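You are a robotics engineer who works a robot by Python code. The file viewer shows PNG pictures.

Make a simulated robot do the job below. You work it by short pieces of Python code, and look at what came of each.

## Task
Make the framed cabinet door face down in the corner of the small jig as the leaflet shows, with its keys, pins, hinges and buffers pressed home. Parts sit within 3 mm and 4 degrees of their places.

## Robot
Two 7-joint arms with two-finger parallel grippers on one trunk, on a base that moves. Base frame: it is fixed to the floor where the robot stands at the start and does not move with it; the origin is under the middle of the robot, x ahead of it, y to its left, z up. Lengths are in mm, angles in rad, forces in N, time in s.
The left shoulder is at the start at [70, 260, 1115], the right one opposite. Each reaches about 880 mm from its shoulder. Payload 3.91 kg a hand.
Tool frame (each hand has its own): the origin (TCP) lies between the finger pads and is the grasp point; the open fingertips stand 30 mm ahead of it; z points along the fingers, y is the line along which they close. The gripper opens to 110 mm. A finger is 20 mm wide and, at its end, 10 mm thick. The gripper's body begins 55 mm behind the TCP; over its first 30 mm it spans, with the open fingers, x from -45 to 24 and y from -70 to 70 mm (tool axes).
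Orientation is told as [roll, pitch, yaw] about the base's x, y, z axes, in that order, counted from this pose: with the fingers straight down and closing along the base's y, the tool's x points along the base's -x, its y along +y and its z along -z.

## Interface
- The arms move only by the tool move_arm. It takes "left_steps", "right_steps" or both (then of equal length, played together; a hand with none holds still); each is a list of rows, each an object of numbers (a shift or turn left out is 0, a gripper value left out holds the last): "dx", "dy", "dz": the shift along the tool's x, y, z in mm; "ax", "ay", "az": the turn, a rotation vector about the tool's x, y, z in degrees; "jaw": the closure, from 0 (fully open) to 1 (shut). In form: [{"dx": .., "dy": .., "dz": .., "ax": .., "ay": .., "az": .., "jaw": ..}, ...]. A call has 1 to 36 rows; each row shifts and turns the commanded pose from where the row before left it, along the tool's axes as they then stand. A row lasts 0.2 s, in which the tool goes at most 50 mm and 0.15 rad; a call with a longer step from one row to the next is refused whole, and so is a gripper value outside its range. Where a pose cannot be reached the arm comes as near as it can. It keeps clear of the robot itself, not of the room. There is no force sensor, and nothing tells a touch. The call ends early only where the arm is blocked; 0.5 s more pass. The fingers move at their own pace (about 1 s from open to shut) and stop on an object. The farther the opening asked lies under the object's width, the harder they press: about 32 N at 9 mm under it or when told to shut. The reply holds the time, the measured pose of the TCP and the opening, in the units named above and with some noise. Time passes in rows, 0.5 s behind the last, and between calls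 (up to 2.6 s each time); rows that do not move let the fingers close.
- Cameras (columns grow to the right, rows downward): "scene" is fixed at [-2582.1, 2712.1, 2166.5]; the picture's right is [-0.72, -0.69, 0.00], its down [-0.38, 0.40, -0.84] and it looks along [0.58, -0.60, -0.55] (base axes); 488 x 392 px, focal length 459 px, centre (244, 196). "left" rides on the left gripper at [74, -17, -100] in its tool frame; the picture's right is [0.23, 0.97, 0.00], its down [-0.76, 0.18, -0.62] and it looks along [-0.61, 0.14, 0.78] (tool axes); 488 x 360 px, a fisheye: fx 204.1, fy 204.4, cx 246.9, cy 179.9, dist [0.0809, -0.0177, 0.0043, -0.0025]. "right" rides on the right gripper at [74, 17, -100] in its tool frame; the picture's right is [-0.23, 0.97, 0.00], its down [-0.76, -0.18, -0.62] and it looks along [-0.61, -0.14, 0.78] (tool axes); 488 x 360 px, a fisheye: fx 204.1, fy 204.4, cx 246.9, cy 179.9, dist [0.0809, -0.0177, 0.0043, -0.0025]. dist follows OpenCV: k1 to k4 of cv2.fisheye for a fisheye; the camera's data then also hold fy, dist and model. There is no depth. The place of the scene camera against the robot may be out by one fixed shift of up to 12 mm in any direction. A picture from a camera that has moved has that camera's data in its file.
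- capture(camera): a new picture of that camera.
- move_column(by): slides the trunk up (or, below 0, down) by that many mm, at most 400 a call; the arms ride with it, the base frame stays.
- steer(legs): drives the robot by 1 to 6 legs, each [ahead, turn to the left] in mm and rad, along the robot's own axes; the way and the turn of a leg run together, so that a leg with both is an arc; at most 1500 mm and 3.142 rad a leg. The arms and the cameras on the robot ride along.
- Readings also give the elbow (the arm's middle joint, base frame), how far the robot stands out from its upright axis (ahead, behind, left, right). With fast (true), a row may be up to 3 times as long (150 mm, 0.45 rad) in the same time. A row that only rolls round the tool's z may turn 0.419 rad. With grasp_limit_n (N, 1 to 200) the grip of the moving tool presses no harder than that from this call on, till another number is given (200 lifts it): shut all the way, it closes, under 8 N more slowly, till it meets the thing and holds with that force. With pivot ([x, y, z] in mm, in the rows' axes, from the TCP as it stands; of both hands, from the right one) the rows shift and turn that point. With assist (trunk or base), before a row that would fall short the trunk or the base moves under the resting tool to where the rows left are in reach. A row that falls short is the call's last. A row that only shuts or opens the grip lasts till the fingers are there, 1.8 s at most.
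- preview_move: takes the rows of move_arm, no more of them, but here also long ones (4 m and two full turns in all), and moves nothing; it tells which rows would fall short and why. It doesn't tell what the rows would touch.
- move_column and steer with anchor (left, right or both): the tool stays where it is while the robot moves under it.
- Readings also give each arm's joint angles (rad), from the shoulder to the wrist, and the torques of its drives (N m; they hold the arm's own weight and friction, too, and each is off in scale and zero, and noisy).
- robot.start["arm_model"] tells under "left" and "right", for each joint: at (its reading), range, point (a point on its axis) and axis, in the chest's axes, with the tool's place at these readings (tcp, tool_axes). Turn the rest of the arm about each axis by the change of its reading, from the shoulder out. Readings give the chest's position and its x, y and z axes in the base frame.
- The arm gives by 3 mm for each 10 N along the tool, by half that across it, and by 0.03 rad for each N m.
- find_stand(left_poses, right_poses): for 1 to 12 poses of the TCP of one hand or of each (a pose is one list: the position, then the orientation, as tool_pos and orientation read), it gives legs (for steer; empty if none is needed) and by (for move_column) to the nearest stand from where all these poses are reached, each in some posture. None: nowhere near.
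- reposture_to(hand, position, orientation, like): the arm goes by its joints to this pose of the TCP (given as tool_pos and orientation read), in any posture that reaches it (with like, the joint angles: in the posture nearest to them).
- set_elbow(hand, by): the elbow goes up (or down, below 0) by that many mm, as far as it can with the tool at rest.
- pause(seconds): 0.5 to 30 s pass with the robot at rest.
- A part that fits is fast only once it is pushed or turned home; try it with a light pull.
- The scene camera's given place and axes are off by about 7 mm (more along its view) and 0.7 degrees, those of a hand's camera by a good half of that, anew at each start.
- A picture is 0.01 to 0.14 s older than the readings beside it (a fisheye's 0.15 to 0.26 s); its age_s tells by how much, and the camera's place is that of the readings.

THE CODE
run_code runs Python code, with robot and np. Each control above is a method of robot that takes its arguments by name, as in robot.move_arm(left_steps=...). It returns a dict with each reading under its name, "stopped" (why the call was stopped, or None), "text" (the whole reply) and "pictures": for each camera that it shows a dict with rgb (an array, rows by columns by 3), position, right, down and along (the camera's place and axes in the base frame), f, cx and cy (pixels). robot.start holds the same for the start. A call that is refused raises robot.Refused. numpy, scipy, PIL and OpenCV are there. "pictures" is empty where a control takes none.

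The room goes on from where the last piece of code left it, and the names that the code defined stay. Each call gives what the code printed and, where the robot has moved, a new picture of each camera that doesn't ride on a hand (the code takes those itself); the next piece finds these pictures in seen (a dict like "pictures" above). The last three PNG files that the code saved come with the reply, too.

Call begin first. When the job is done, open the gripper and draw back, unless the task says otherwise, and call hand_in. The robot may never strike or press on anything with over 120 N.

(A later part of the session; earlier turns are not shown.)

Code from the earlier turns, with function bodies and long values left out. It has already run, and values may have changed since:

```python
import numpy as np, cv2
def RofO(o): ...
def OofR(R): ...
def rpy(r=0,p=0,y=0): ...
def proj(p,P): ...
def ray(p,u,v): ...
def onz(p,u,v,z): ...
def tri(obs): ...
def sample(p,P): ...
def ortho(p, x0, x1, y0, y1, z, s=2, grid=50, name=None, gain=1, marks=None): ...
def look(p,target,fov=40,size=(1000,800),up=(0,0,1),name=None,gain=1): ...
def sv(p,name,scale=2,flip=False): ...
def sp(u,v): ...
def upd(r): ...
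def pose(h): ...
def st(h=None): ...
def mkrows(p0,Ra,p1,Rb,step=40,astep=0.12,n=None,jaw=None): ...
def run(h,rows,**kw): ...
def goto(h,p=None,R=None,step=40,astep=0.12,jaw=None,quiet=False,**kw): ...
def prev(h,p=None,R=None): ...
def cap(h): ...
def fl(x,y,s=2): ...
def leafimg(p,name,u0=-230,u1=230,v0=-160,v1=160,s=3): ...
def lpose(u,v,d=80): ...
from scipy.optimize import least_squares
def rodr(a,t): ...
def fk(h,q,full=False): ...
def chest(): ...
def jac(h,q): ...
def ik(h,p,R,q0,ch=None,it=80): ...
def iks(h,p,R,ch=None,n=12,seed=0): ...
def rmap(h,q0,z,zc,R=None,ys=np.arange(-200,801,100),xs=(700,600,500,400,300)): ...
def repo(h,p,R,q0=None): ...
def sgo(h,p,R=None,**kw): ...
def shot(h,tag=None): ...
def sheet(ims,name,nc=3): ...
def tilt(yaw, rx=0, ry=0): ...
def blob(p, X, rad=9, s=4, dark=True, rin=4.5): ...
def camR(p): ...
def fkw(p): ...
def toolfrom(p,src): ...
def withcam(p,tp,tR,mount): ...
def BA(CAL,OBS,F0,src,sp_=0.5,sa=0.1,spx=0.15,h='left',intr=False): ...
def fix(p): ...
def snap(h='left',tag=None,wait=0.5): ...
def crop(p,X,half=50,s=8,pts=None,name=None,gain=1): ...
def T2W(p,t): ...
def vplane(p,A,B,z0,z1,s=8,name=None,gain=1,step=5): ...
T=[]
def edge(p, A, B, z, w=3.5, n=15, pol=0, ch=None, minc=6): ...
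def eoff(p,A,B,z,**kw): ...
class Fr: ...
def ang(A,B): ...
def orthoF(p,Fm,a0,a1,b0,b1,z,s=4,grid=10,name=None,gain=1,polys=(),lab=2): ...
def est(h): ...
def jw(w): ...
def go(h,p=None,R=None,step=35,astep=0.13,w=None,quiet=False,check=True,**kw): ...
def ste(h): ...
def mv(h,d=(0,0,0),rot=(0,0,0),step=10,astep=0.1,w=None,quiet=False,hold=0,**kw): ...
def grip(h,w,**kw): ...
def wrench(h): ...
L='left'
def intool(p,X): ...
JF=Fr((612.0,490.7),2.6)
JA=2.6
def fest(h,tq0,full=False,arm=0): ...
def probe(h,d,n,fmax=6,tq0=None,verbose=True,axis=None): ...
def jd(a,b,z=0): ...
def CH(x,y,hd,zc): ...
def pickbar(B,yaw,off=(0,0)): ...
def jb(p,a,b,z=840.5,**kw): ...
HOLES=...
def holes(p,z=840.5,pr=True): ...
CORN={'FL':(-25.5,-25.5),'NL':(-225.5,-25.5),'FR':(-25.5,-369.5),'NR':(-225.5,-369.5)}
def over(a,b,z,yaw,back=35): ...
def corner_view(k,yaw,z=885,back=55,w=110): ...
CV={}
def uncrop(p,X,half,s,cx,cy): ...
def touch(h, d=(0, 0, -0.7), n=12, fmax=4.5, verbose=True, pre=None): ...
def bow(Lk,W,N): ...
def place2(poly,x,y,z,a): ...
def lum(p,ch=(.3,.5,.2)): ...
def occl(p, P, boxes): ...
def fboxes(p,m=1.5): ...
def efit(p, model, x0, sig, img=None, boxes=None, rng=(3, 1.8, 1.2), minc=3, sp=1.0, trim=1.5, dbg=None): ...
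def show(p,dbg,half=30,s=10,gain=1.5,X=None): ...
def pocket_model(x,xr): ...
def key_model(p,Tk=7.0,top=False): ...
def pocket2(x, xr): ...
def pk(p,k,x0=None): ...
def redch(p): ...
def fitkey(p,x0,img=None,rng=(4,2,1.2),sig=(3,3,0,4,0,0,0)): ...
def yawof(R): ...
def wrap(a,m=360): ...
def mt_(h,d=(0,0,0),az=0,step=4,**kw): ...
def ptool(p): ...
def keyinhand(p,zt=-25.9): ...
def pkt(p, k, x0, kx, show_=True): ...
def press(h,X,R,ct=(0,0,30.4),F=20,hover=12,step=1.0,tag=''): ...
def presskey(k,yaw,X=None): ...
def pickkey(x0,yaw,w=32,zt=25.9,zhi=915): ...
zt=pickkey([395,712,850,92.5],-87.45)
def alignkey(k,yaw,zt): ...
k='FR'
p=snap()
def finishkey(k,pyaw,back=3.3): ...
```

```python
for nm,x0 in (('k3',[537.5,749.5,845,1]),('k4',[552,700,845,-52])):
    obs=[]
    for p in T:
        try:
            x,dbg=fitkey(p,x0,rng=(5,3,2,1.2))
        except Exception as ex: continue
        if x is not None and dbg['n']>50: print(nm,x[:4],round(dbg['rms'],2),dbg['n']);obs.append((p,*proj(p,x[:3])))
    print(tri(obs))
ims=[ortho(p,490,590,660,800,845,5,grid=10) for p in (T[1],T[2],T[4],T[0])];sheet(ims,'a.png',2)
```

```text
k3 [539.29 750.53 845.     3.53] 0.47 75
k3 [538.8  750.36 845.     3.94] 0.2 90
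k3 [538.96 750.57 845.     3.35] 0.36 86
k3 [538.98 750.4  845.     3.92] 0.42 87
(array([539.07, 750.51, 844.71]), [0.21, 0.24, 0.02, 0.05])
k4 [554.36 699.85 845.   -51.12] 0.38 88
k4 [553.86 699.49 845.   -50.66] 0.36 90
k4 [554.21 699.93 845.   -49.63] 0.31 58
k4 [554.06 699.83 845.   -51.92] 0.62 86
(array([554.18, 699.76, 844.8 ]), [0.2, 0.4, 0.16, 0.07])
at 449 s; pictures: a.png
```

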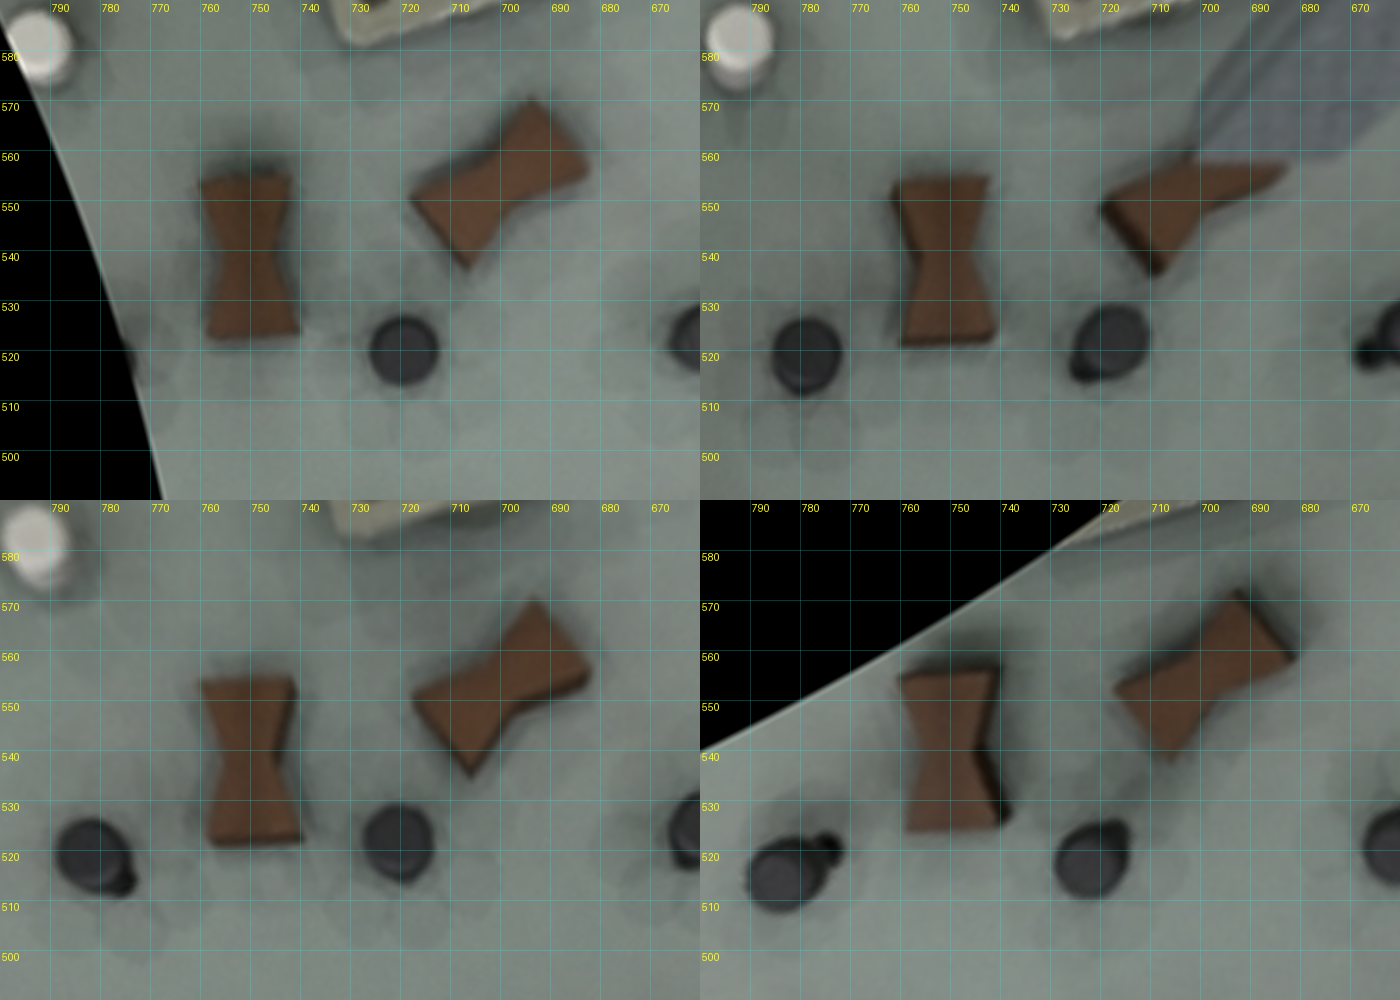

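```python
mv(L,(0,0,40),step=20,quiet=True)
go(L,[520,400,950],rpy(0,0,-130),step=30,quiet=True)
go(L,[520,640,960],rpy(0,0,-50),step=30,quiet=True)
zt=pickkey([539.1,750.5,844.8,3.7],3.7,w=25,zhi=955);print(zt)
```

```text
[538.08 749.93 844.8    3.6 ] 0.3 82 [ 0.43 -0.66 36.9 ] -0.21505350906679155
[ 0.38  0.04 34.31]
[-0.28  0.25 26.35] -0.30867738527373945
grip 15.8
left [538.9 749.5 918.4] [ 0.39 -0.19  3.3 ] w 15.4 q [ 1.13  0.95 -2.2   0.45 -0.73  0.67  1.53] zc 1401.7
26.272090549244467
at 467 s; pictures: scene, a.png
```

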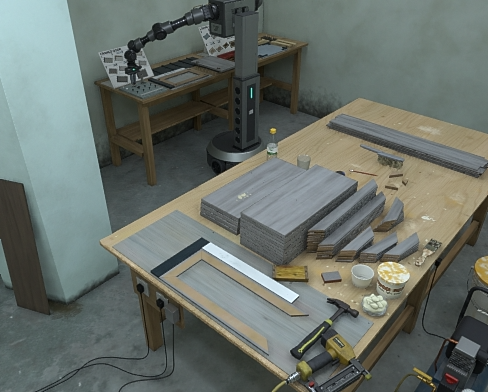

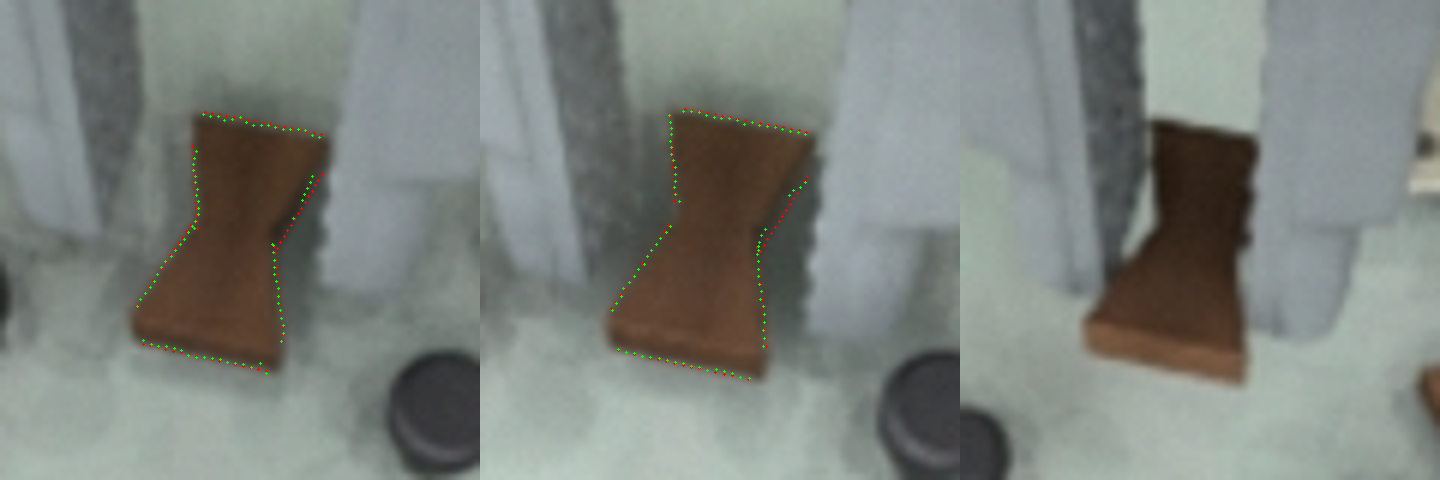

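```python
go(L,[490,620,935],rpy(0,0,-40),step=20,astep=0.08,quiet=True)
k='NL';kx,e=alignkey(k,JA-135,zt)
```

```text
key in hand (x,-y,-z,ang) [ -0.19  -0.35 -26.27   0.11] 0.45 104
NL [-226.9   -24.98] gap,shear [ 0.22 -0.3 ] 0.14 92
[30.3  -1.23 44.77] -0.17093496253431795
pocket-key err [-0.22 -0.07  7.94] dyaw 0.13 rms 0.16 35 sd [0.11 0.1 ]
pocket-key err [ 0.59 -0.41  3.94] dyaw -0.49 rms 0.24 34 sd [0.12 0.12]
at 484 s; pictures: scene, a.png
```

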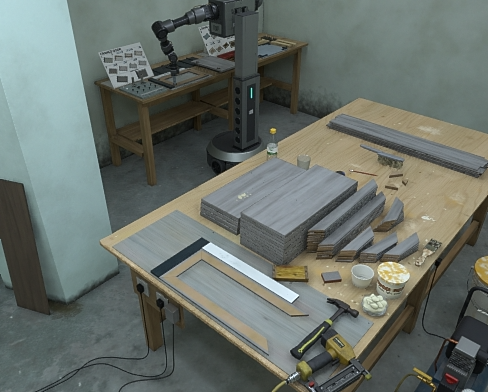

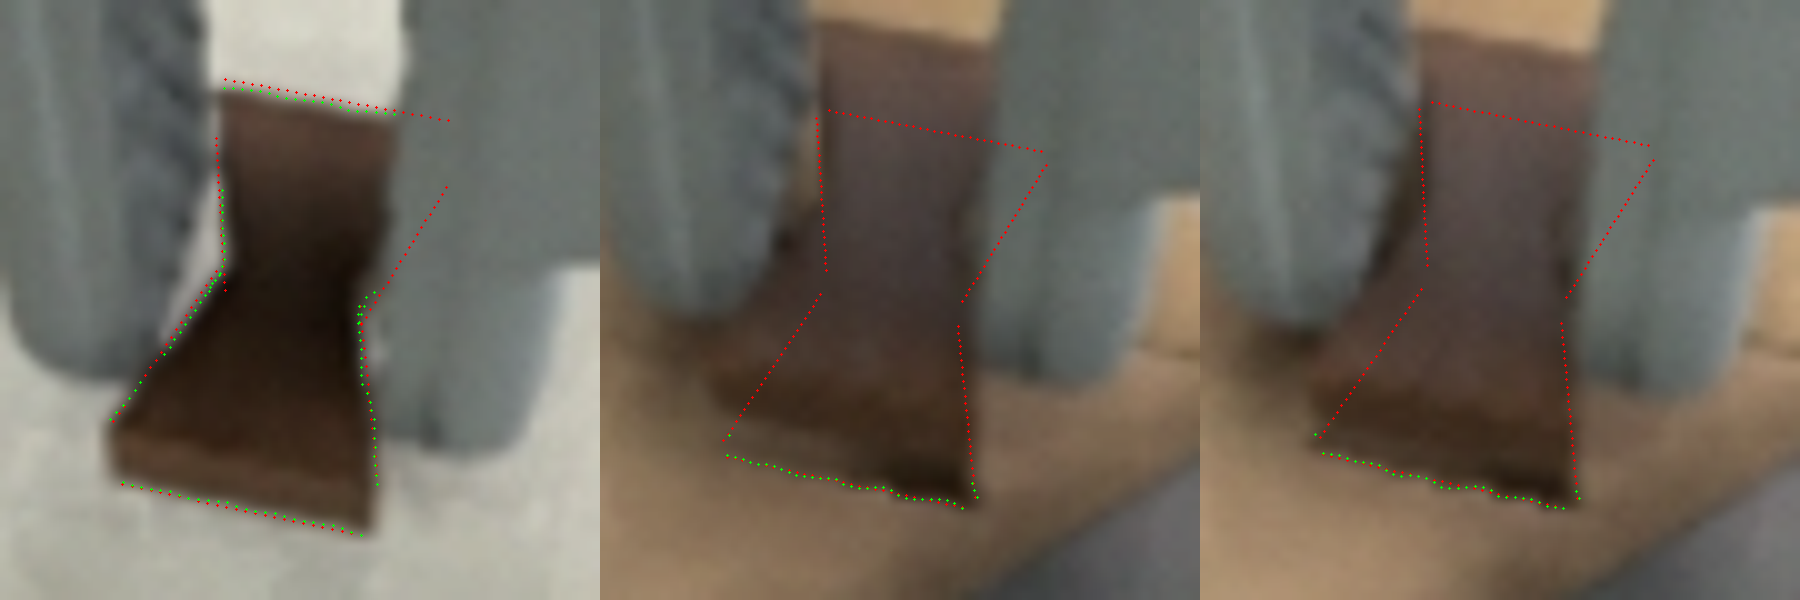

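```python
mt_(L,(0.3,-0.25,1.0))
pp,lag,F_=touch(L,(0,0,-0.6),n=16,fmax=7)
p=snap();print(p['TP']);crop(p,T2W(p,[0,0,33]),30,10,gain=2,name='a.png');
```

```text
pos/lag/F 876.3/-0.2/0.8 875.3/-0.3/-2.7 874.7/-0.3/0.3 874.7/0.3/1.0 873.7/-0.1/-0.7 873.7/0.5/-0.2 873.5/0.8/-1.0 871.8/-0.3/2.3 871.8/0.3/-1.2 871.6/0.7/2.7 870.8/0.5/1.5 870.4/0.7/2.0 869.9/0.9/1.8 869.9/1.5/2.0 869.8/2.0/8.0 F [ 1.2 -1.3  8. ]
[386.83 455.51 869.84]
at 492 s; pictures: scene, a.png
```

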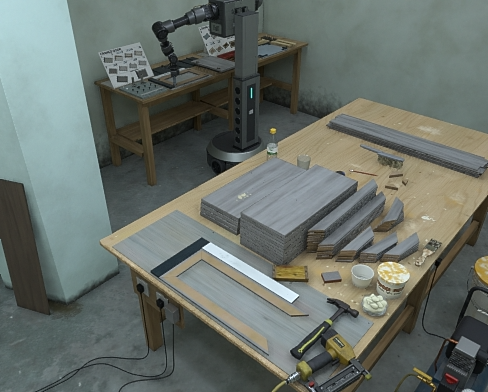

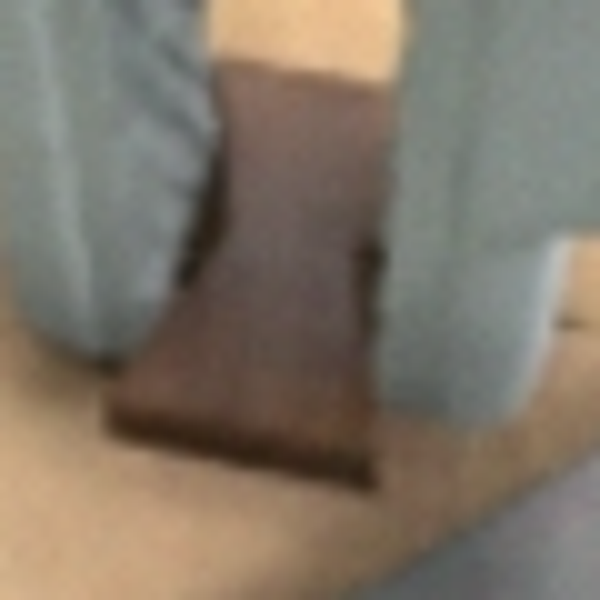

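```python
finishkey('NL',JA-45,back=2.0)
```

```text
grip 21.1
NL [-227.54  -24.83] gap,shear [ 0.29 -0.7 ] 0.24 92
NL tip z/F 843.0/1 842.1/1 840.7/0 840.7/-1 840.3/5 840.0/8 839.6/9 839.6/13 839.3/16 839.3/19 839.1/21 xy err [-0.1 -1. ] None
at 509 s; pictures: scene, a.png
```

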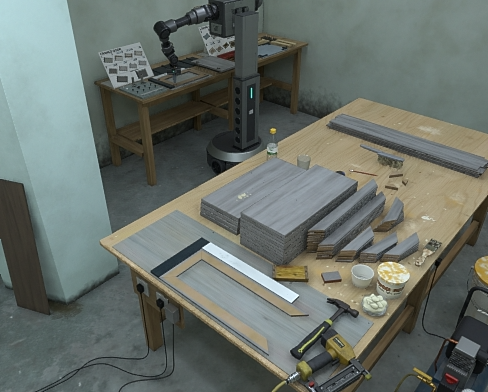

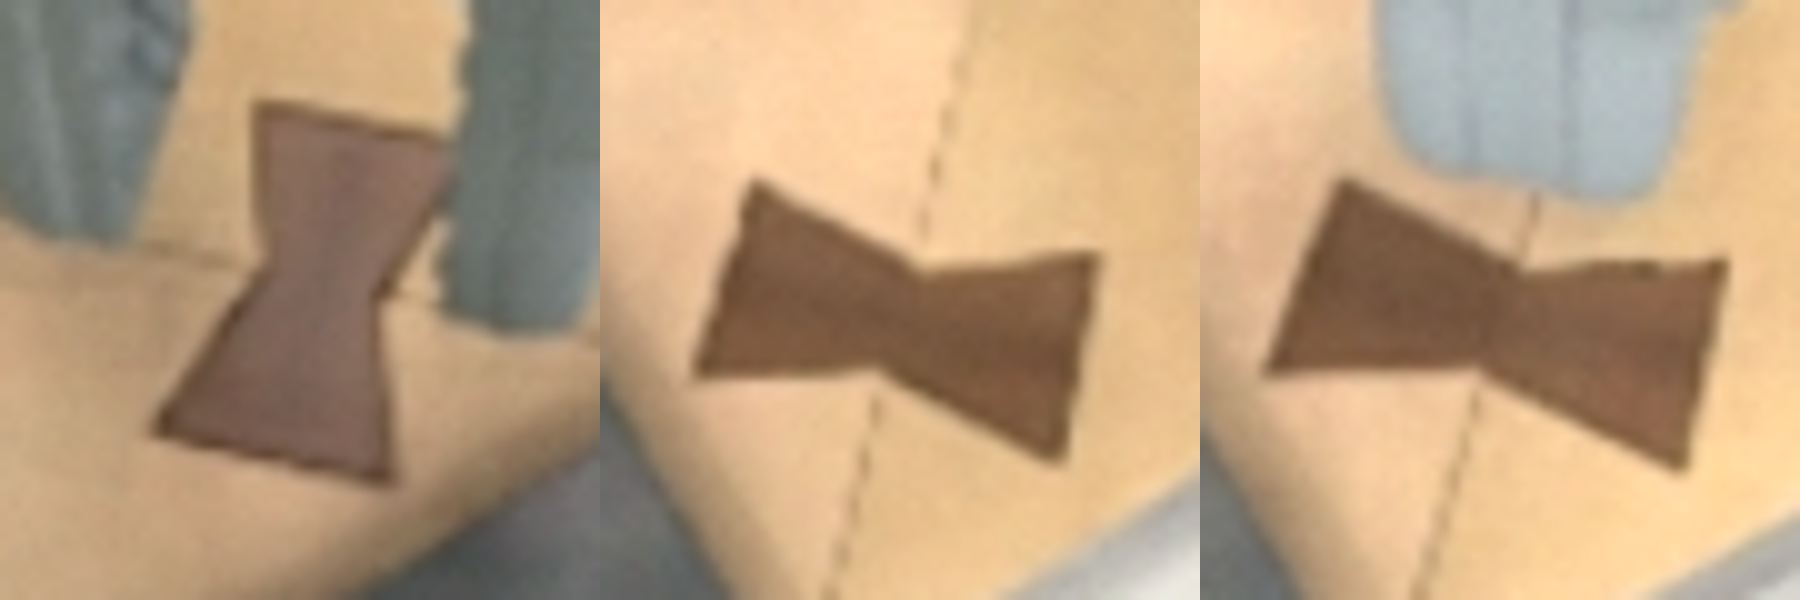

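```python
mv(L,(0,0,60),step=20,quiet=True)
go(L,[500,640,960],rpy(0,0,-51),step=30,quiet=True)
zt=pickkey([554.0,699.6,844.8,-51],-51,w=25,zhi=955);print(zt)
```

```text
[554.89 699.86 844.8  -51.27] 0.36 86 [-1.43 -0.24 37.35] -0.3787618946396094
[ 0.04  0.41 34.06]
[ 0.57 -0.11 25.58] 0.00271800551627166
grip 15.2
left [553.9 698.4 918.2] [  0.07   0.03 -51.39] w 15.2 q [ 1.17  1.03 -1.96  0.73 -0.88  0.36  0.56] zc 1403.2
25.77846279067751
at 522 s; pictures: scene, a.png
```

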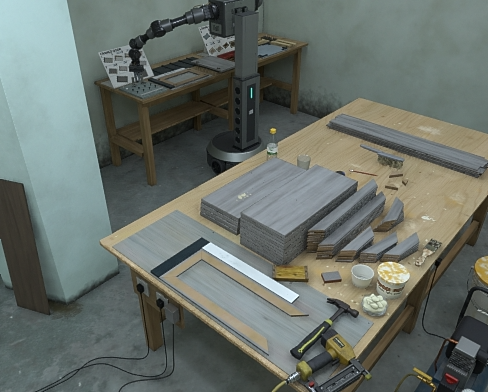

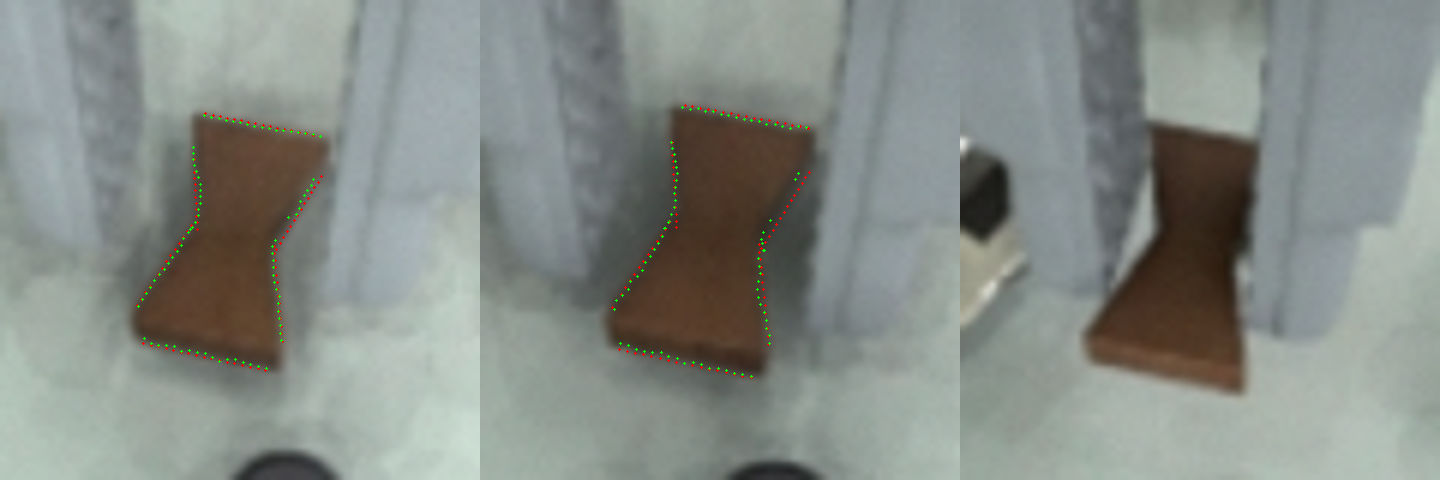

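```python
go(L,[500,620,935],rpy(0,0,-70),step=20,astep=0.08,quiet=True)
k='NR';kx,e=alignkey(k,JA-225,zt)
```

```text
key in hand (x,-y,-z,ang) [  1.13  -0.06 -25.78  -0.05] 0.41 105
NR [-225.74 -370.1 ] gap,shear [-0.05  0.04] 0.13 78
[29.3   1.14 43.96] -0.20726832135665063
pocket-key err [ 0.94 -0.59  7.08] dyaw 0.36 rms 0.17 39 sd [0.07 0.08]
pocket-key err [0.12 1.28 5.44] dyaw 0.07 rms 0.21 34 sd [0.1  0.11]
at 539 s; pictures: scene, a.png
```

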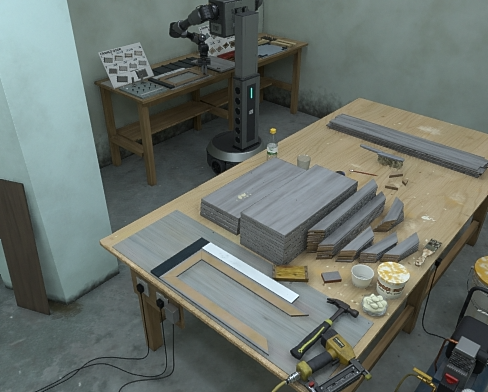

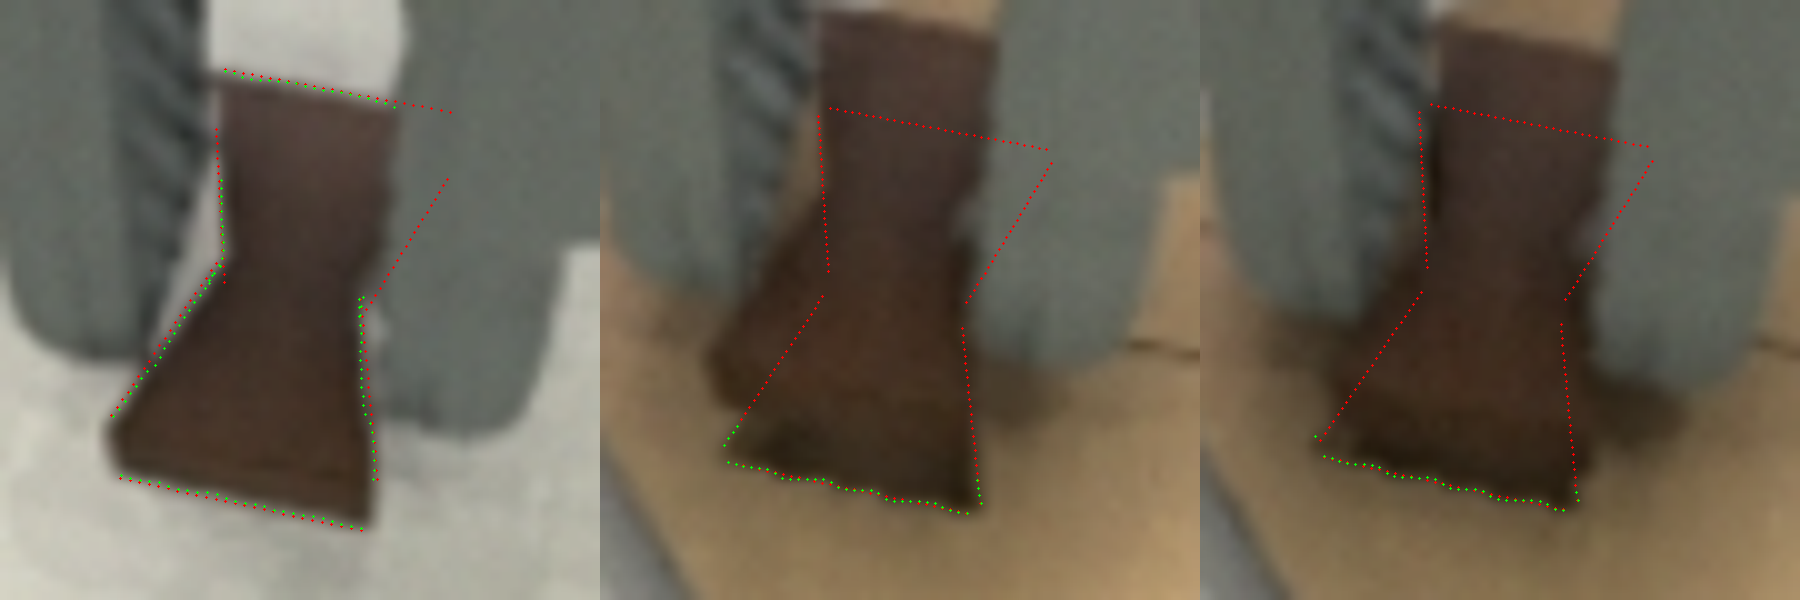

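```python
for i in range(4):
    p=snap();x,e,da,c=pkt(p,k,T2W(p,[kx[0]+e[0],-kx[1]+e[1],38]),kx)
    if np.abs(e[:2]).max()<0.45: break
    mt_(L,(e[0]*0.6,e[1]*0.6,0));e=e*0.4
c.save('a.png')
```

```text
pocket-key err [-0.01  1.27  5.48] dyaw 0.05 rms 0.2 34 sd [0.1 0.1]
pocket-key err [-0.19  0.11  5.37] dyaw 0.23 rms 0.18 33 sd [0.14 0.16]
at 541 s; pictures: scene, a.png
```

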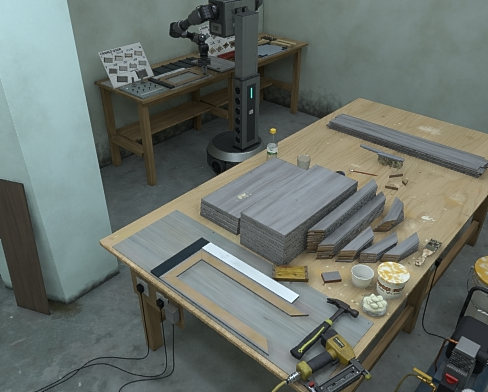

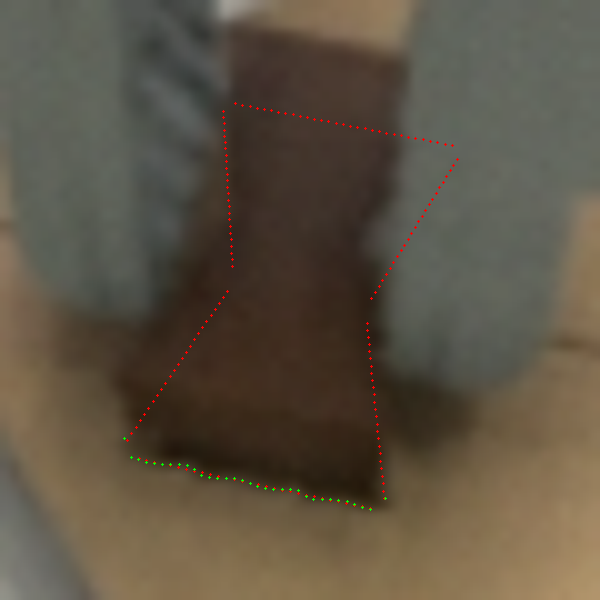

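```python
mt_(L,(0,0,2.0))
pp,lag,F_=touch(L,(0,0,-0.6),n=16,fmax=7)
p=snap();print(p['TP']);crop(p,T2W(p,[0,0,33]),30,10,gain=2,name='a.png');
```

```text
pos/lag/F 876.5/0.4/-2.8 875.4/-0.1/0.2 875.4/0.5/-0.0 874.5/0.2/0.8 874.4/0.7/0.0 874.2/1.1/5.1 874.2/1.6/7.4 F [-0.7  1.2  7.4]
[402.02 111.1  872.61]
at 544 s; pictures: scene, a.png
```

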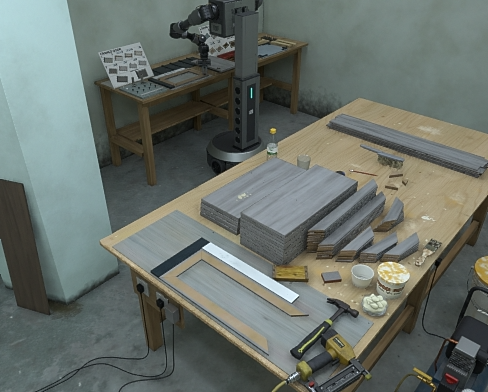

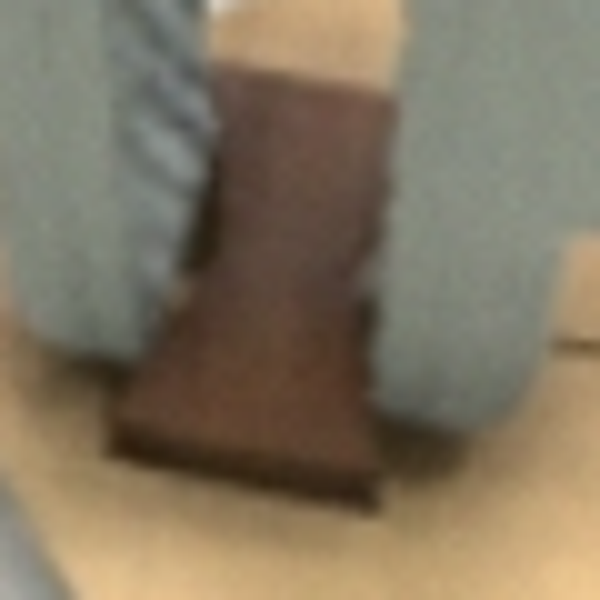

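```python
pp,lag,F_=touch(L,(0,0,-0.6),n=9,fmax=7)
p=snap();print(p['TP']);crop(p,T2W(p,[0,0,33]),30,10,gain=2,name='a.png');
```

```text
pos/lag/F 872.4/0.2/0.1 871.4/-0.1/1.9 871.4/0.5/-0.1 870.5/0.2/1.7 870.4/0.7/-0.0 870.0/0.9/2.2 870.0/1.4/3.1 870.0/2.0/8.2 F [-0.7  1.4  8.2]
[401.89 110.96 870.04]
at 547 s; pictures: scene, a.png
```

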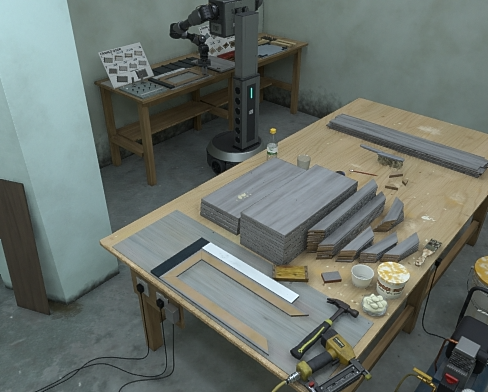

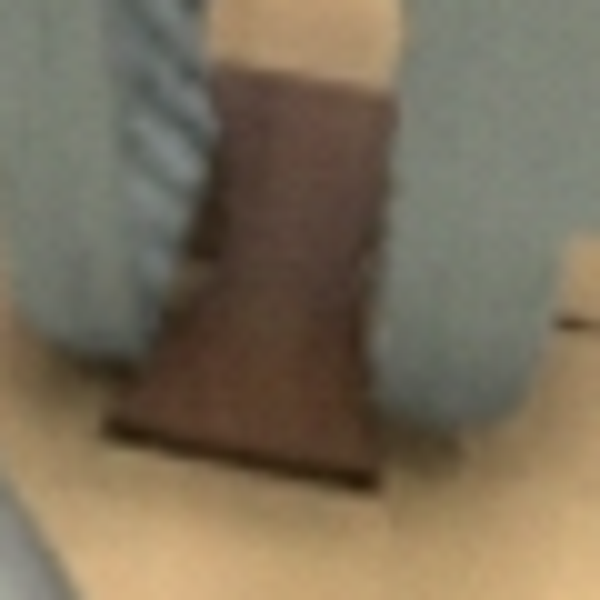

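```python
finishkey('NR',JA-135,back=2.0)
```

```text
grip 20.8
NR [-226.8  -370.62] gap,shear [0.88 0.09] 0.29 92
NR tip z/F 843.1/0 842.0/-0 841.1/-1 840.0/-2 840.0/3 839.6/6 839.5/4 839.4/9 839.2/15 839.5/11 839.4/17 839.4/20 839.5/22 xy err [0.1 0.2] None
at 565 s; pictures: scene, a.png
```

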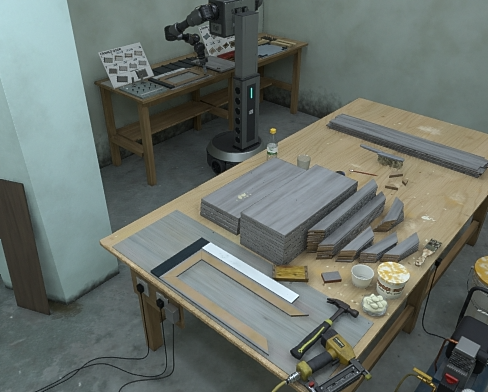

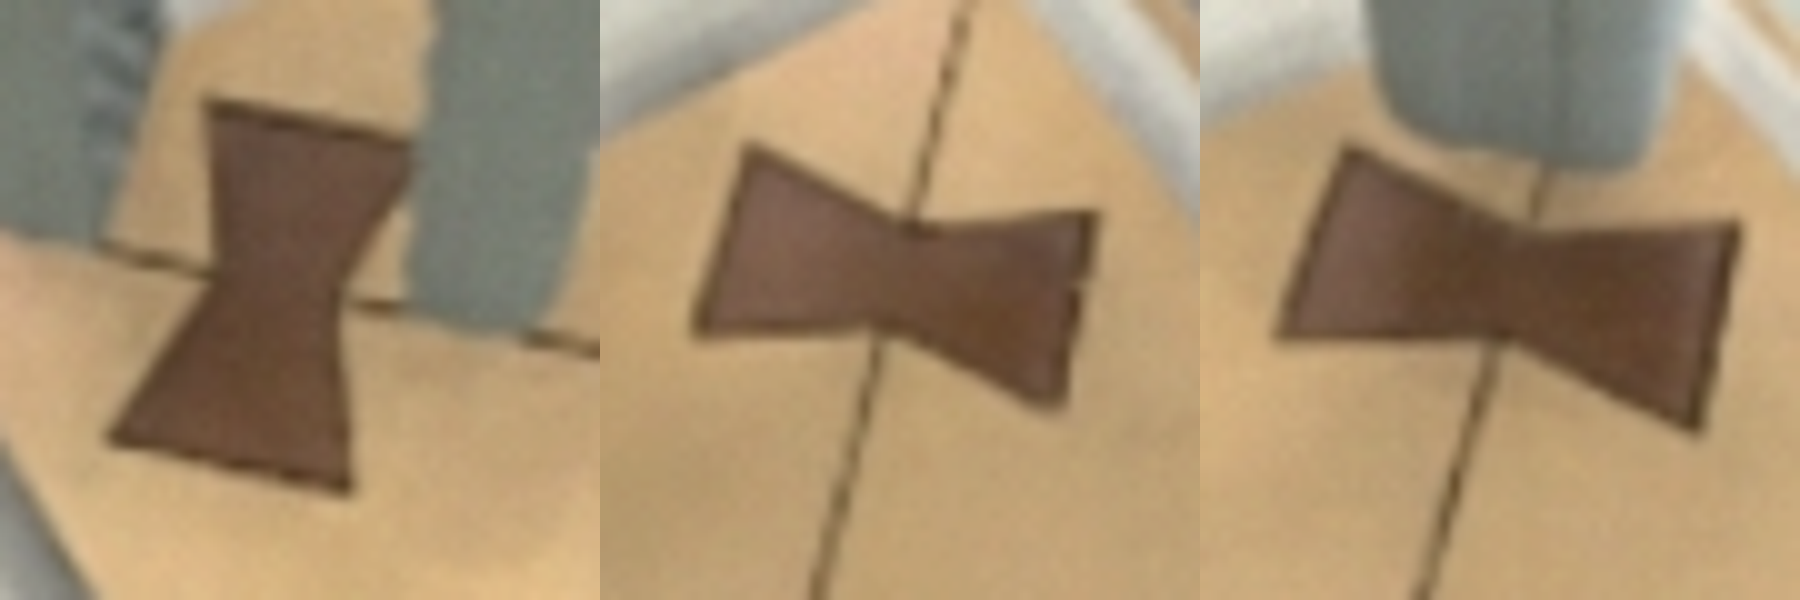

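```python
def survey(poses,w=110):
    out=[]
    for P,R in poses:
        go(L,P,R,w=w,step=25,quiet=True);out.append(snap())
    return out
def jointfit(PS,nom,z,**kw):
    # holes seen in several pictures; each picture gets its own shift/turn/scale; result aligned to nominal by the listed keys
    O=[{k:jb(p,*v,z,**kw) for k,v in nom.items()} for p in PS];O=[{k:v for k,v in o.items() if v is not None and np.linalg.norm(v-nom[k])<5} for o in O]
    ks=[k for k in nom if any(k in o for o in O)];n=len(PS)
    def res(x):
        H=dict(zip(ks,x[:2*len(ks)].reshape(-1,2)));E=x[2*len(ks):].reshape(n,4);r=[]
        for p,o,e in zip(PS,O,E):
            c=JF.inv(p['position'])
            for k,v in o.items():
                d=v-c;q=v+e[:2]+np.array([-d[1],d[0]])*e[2]*1e-3+d*e[3]*1e-3;r+=list((q-H[k])/(0.08+0.25*(np.linalg.norm(d)/200)**2))
            r+=list(e/[0.8,0.8,1.5,2.5])
        return np.array(r)
    s=least_squares(res,np.r_[np.array([nom[k] for k in ks]).ravel(),np.zeros(4*n)],loss='soft_l1');H=dict(zip(ks,s.x[:2*len(ks)].reshape(-1,2)))
    print({k:((H[k]-nom[k]).round(2).tolist(),sum(k in o for o in O)) for k in ks});return H
mv(L,(0,0,40),step=20,quiet=True)
FS=survey([(JF(-170,-300,930),rpy(0,0,JA-180)),(JF(-110,-300,940),rpy(0,0,JA-180)),(JF(-125,-300,930),rpy(0,0,JA-90)),(JF(-125,-170,950),rpy(0,0,JA-90)),(JF(-170,-100,930),rpy(0,0,JA-180)),(JF(-100,-100,940),rpy(0,0,JA-180))])
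H=jointfit(FS,HOLES,840.5)
sheet([orthoF(FS[i],JF,-270,30,-420,20,840.5,2.2,grid=0) for i in (0,4)],'a.png',1)
```

```text
{'h1': ([-0.76, 0.05], 3), 'h2': ([-0.75, 0.35], 5), 'l1': ([-1.33, 0.09], 3), 'l2': ([-0.9, 0.17], 4), 'n1': ([-1.58, -0.23], 4), 'n2': ([-1.55, 0.32], 3), 'r1': ([-1.51, -0.11], 5), 'r2': ([-1.2, 0.01], 5)}
at 581 s; pictures: scene, a.png
```

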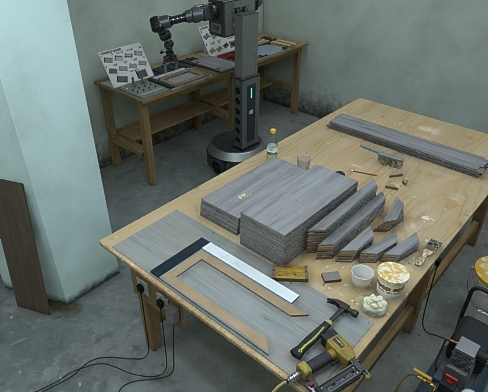

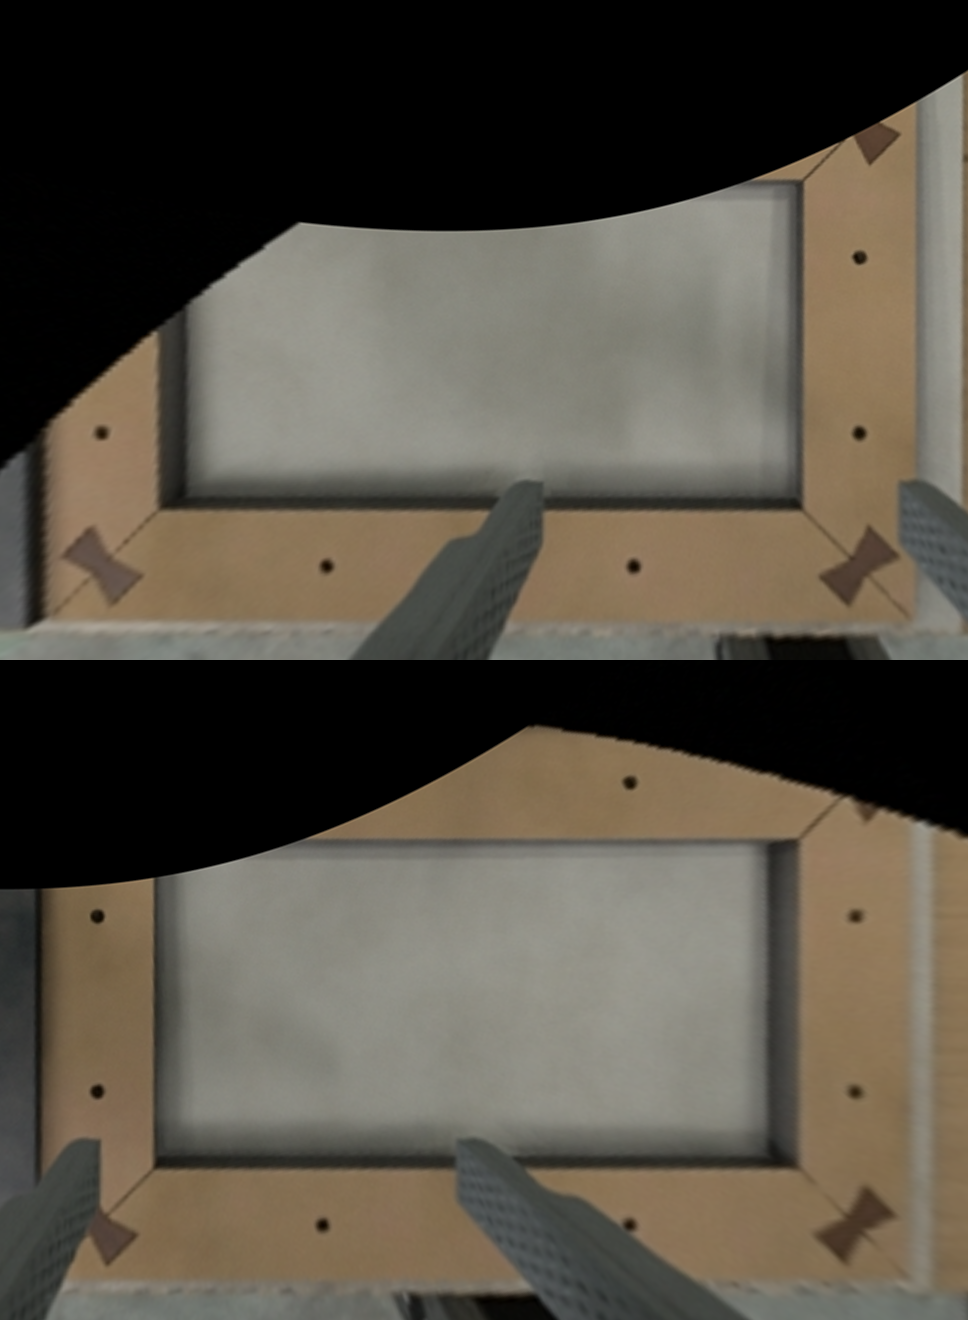

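```python
Rr=rpy(0,0,JA-180)
go(L,JF(-269,-200,905),Rr,w=110,step=25,quiet=True)
go(L,JF(-268,-200,863),Rr,step=10)
mv(L,jd(3.5,0),step=2,quiet=True)
touch(L,jd(0.6,0),n=12,fmax=5)
p=snap();holes(p)
mv(L,jd(-7,0),step=3,quiet=True);mv(L,(0,0,40),step=15,quiet=True)
Rr=rpy(0,0,JA-90)
go(L,JF(-125,-412,905),Rr,w=90,step=25,quiet=True)
go(L,JF(-125,-411,863),Rr,step=10)
mv(L,jd(0,3.5),step=2,quiet=True)
touch(L,jd(0,0.6),n=12,fmax=3.5)
mv(L,jd(0,-7),step=3,quiet=True);mv(L,(0,0,40),step=15,quiet=True)
ims={}
for k,yaw in (('NR',JA-135),('FR',JA-135),('FL',JA-135),('NL',JA-135)):
    CV[k],ims[k]=corner_view(k,yaw,z=893,back=40,w=110);pk(CV[k],k)
sheet([ims[k] for k in ('FL','FR','NL','NR')],'a.png',2)
```

```text
left [353.5 279.6 861.9] [  -0.28    0.31 -177.76] w 109.7 q [ 0.95  0.76 -2.09  2.12 -0.88 -0.86 -0.36] zc 1405.8
pos/lag/F 369.8/0.3/-0.2 370.4/0.2/0.2 371.4/-0.2/0.8 370.7/1.1/1.0 371.3/1.1/1.4 371.6/1.4/2.3 371.7/1.9/2.5 371.6/2.6/2.7 371.4/3.4/4.5 371.8/3.6/5.0 F [-4.9 -1.1 -1.3]
{'n1': [-0.6, -1.0], 'n2': [-0.5, -0.1], 'r2': [-0.9, -0.8]}
left [506.9  74.8 863.2] [ -0.16  -0.11 -87.32] w 89.5 q [ 1.1   0.16 -1.93  1.59 -1.14 -0.46  1.46] zc 1402.4
pos/lag/F 100.8/0.3/0.3 101.4/0.2/-0.1 101.5/0.7/-0.0 102.1/0.7/0.2 102.4/1.0/1.9 102.7/1.3/2.8 102.8/1.8/2.5 103.8/1.4/4.6 F [-1.  -4.7 -0.4]
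NR [-225.88 -370.21] gap,shear [0.19 0.58] 0.24 92
FR [ -25.43 -369.53] gap,shear [0.45 0.22] 0.32 92
FL [-25.88 -24.27] gap,shear [ 0.22 -0.2 ] 0.27 92
NL [-226.77  -25.35] gap,shear [0.27 0.2 ] 0.27 92
at 614 s; pictures: scene, a.png
```

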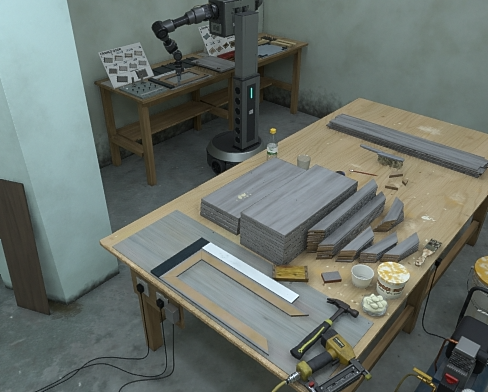

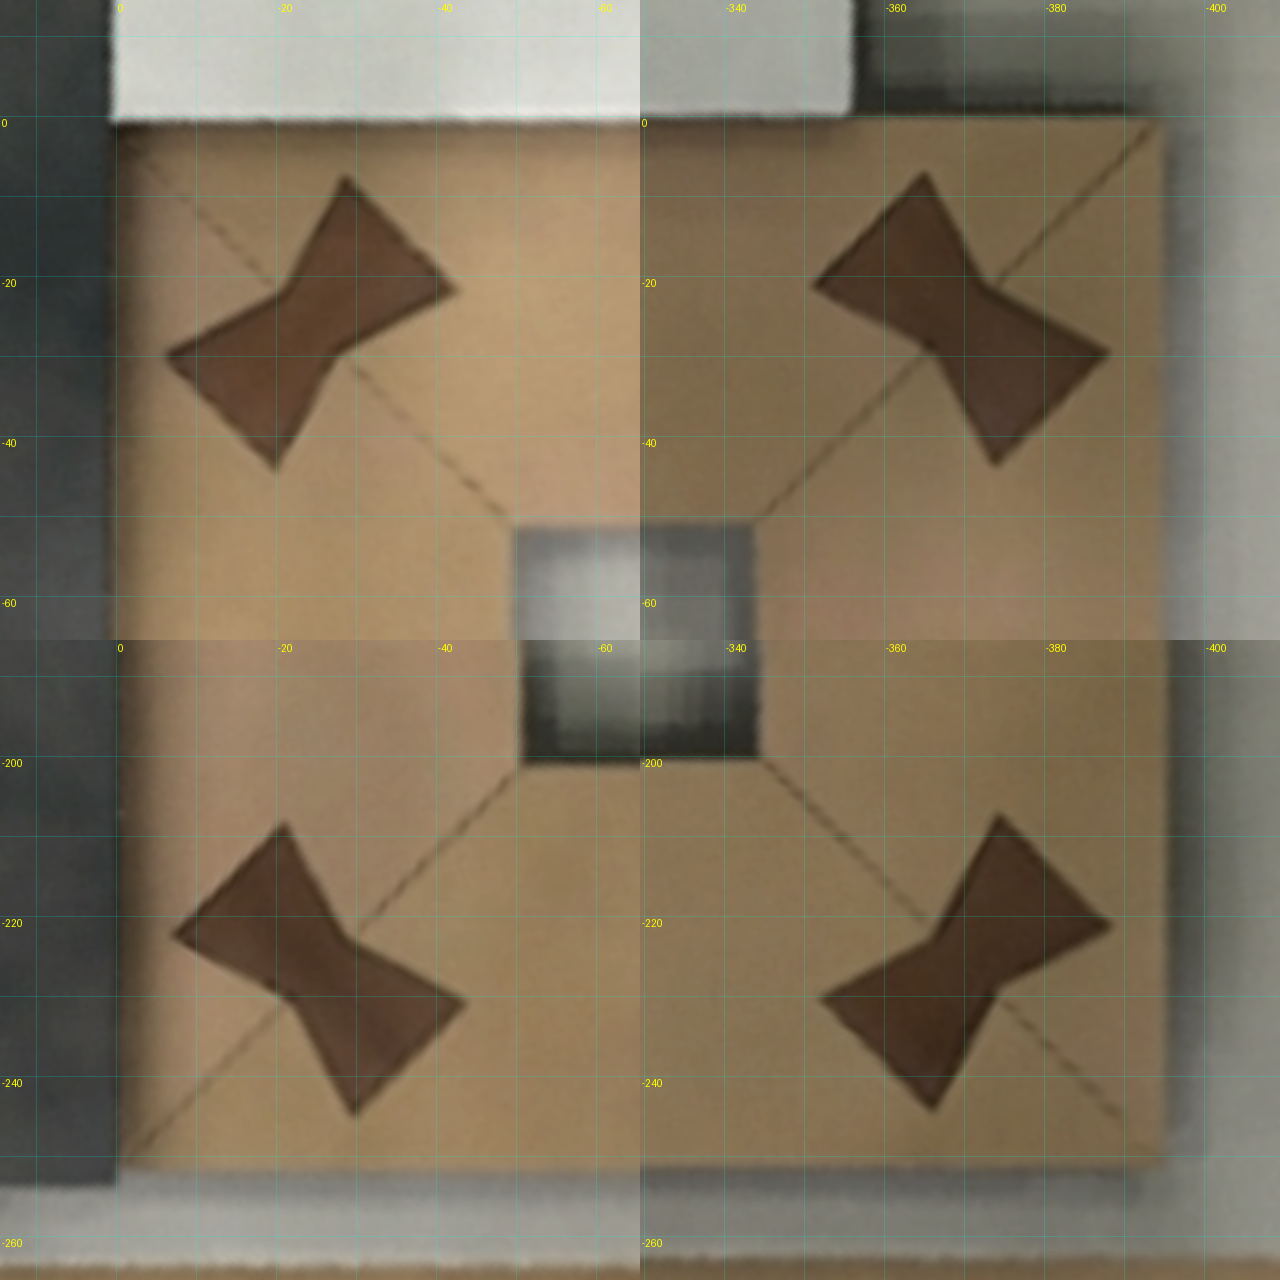

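```python
ims=[];mv(L,(0,0,15),quiet=True)
for k,yaw in (('NL',JA-45),('FL',JA-45),('FR',JA-45),('NR',JA-60)):
    c=JF(*CORN[k],840.5);R1=rpy(0,-35,yaw);d=np.array([np.cos(np.radians(yaw)),np.sin(np.radians(yaw)),0])
    try:
        go(L,c+[0,0,70]-d*35,R1,step=25,quiet=True);go(L,c+[0,0,50]-d*35,R1,step=15,quiet=True)
    except RuntimeError as ex: print(k,ex);continue
    p=snap();v=p['position']-c;print(k,'elev',np.degrees(np.arctan2(v[2],np.hypot(*v[:2]))).round());pk(p,k);ims.append(crop(p,c,24,14,gain=1.6));mv(L,(0,0,20),quiet=True)
sheet(ims,'a.png',2)
```

```text
NL elev 30.0
NL [-228.08  -24.07] gap,shear [-0.07  0.07] 0.19 92
FL elev 30.0
FL [-27.57 -23.55] gap,shear [-0.59  0.02] 0.14 92
FR elev 31.0
FR [ -27.03 -368.66] gap,shear [0.34 0.25] 0.18 92
NR elev 31.0
NR [-227.18 -368.71] gap,shear [-0.66  0.65] 0.13 92
at 634 s; pictures: scene, a.png
```

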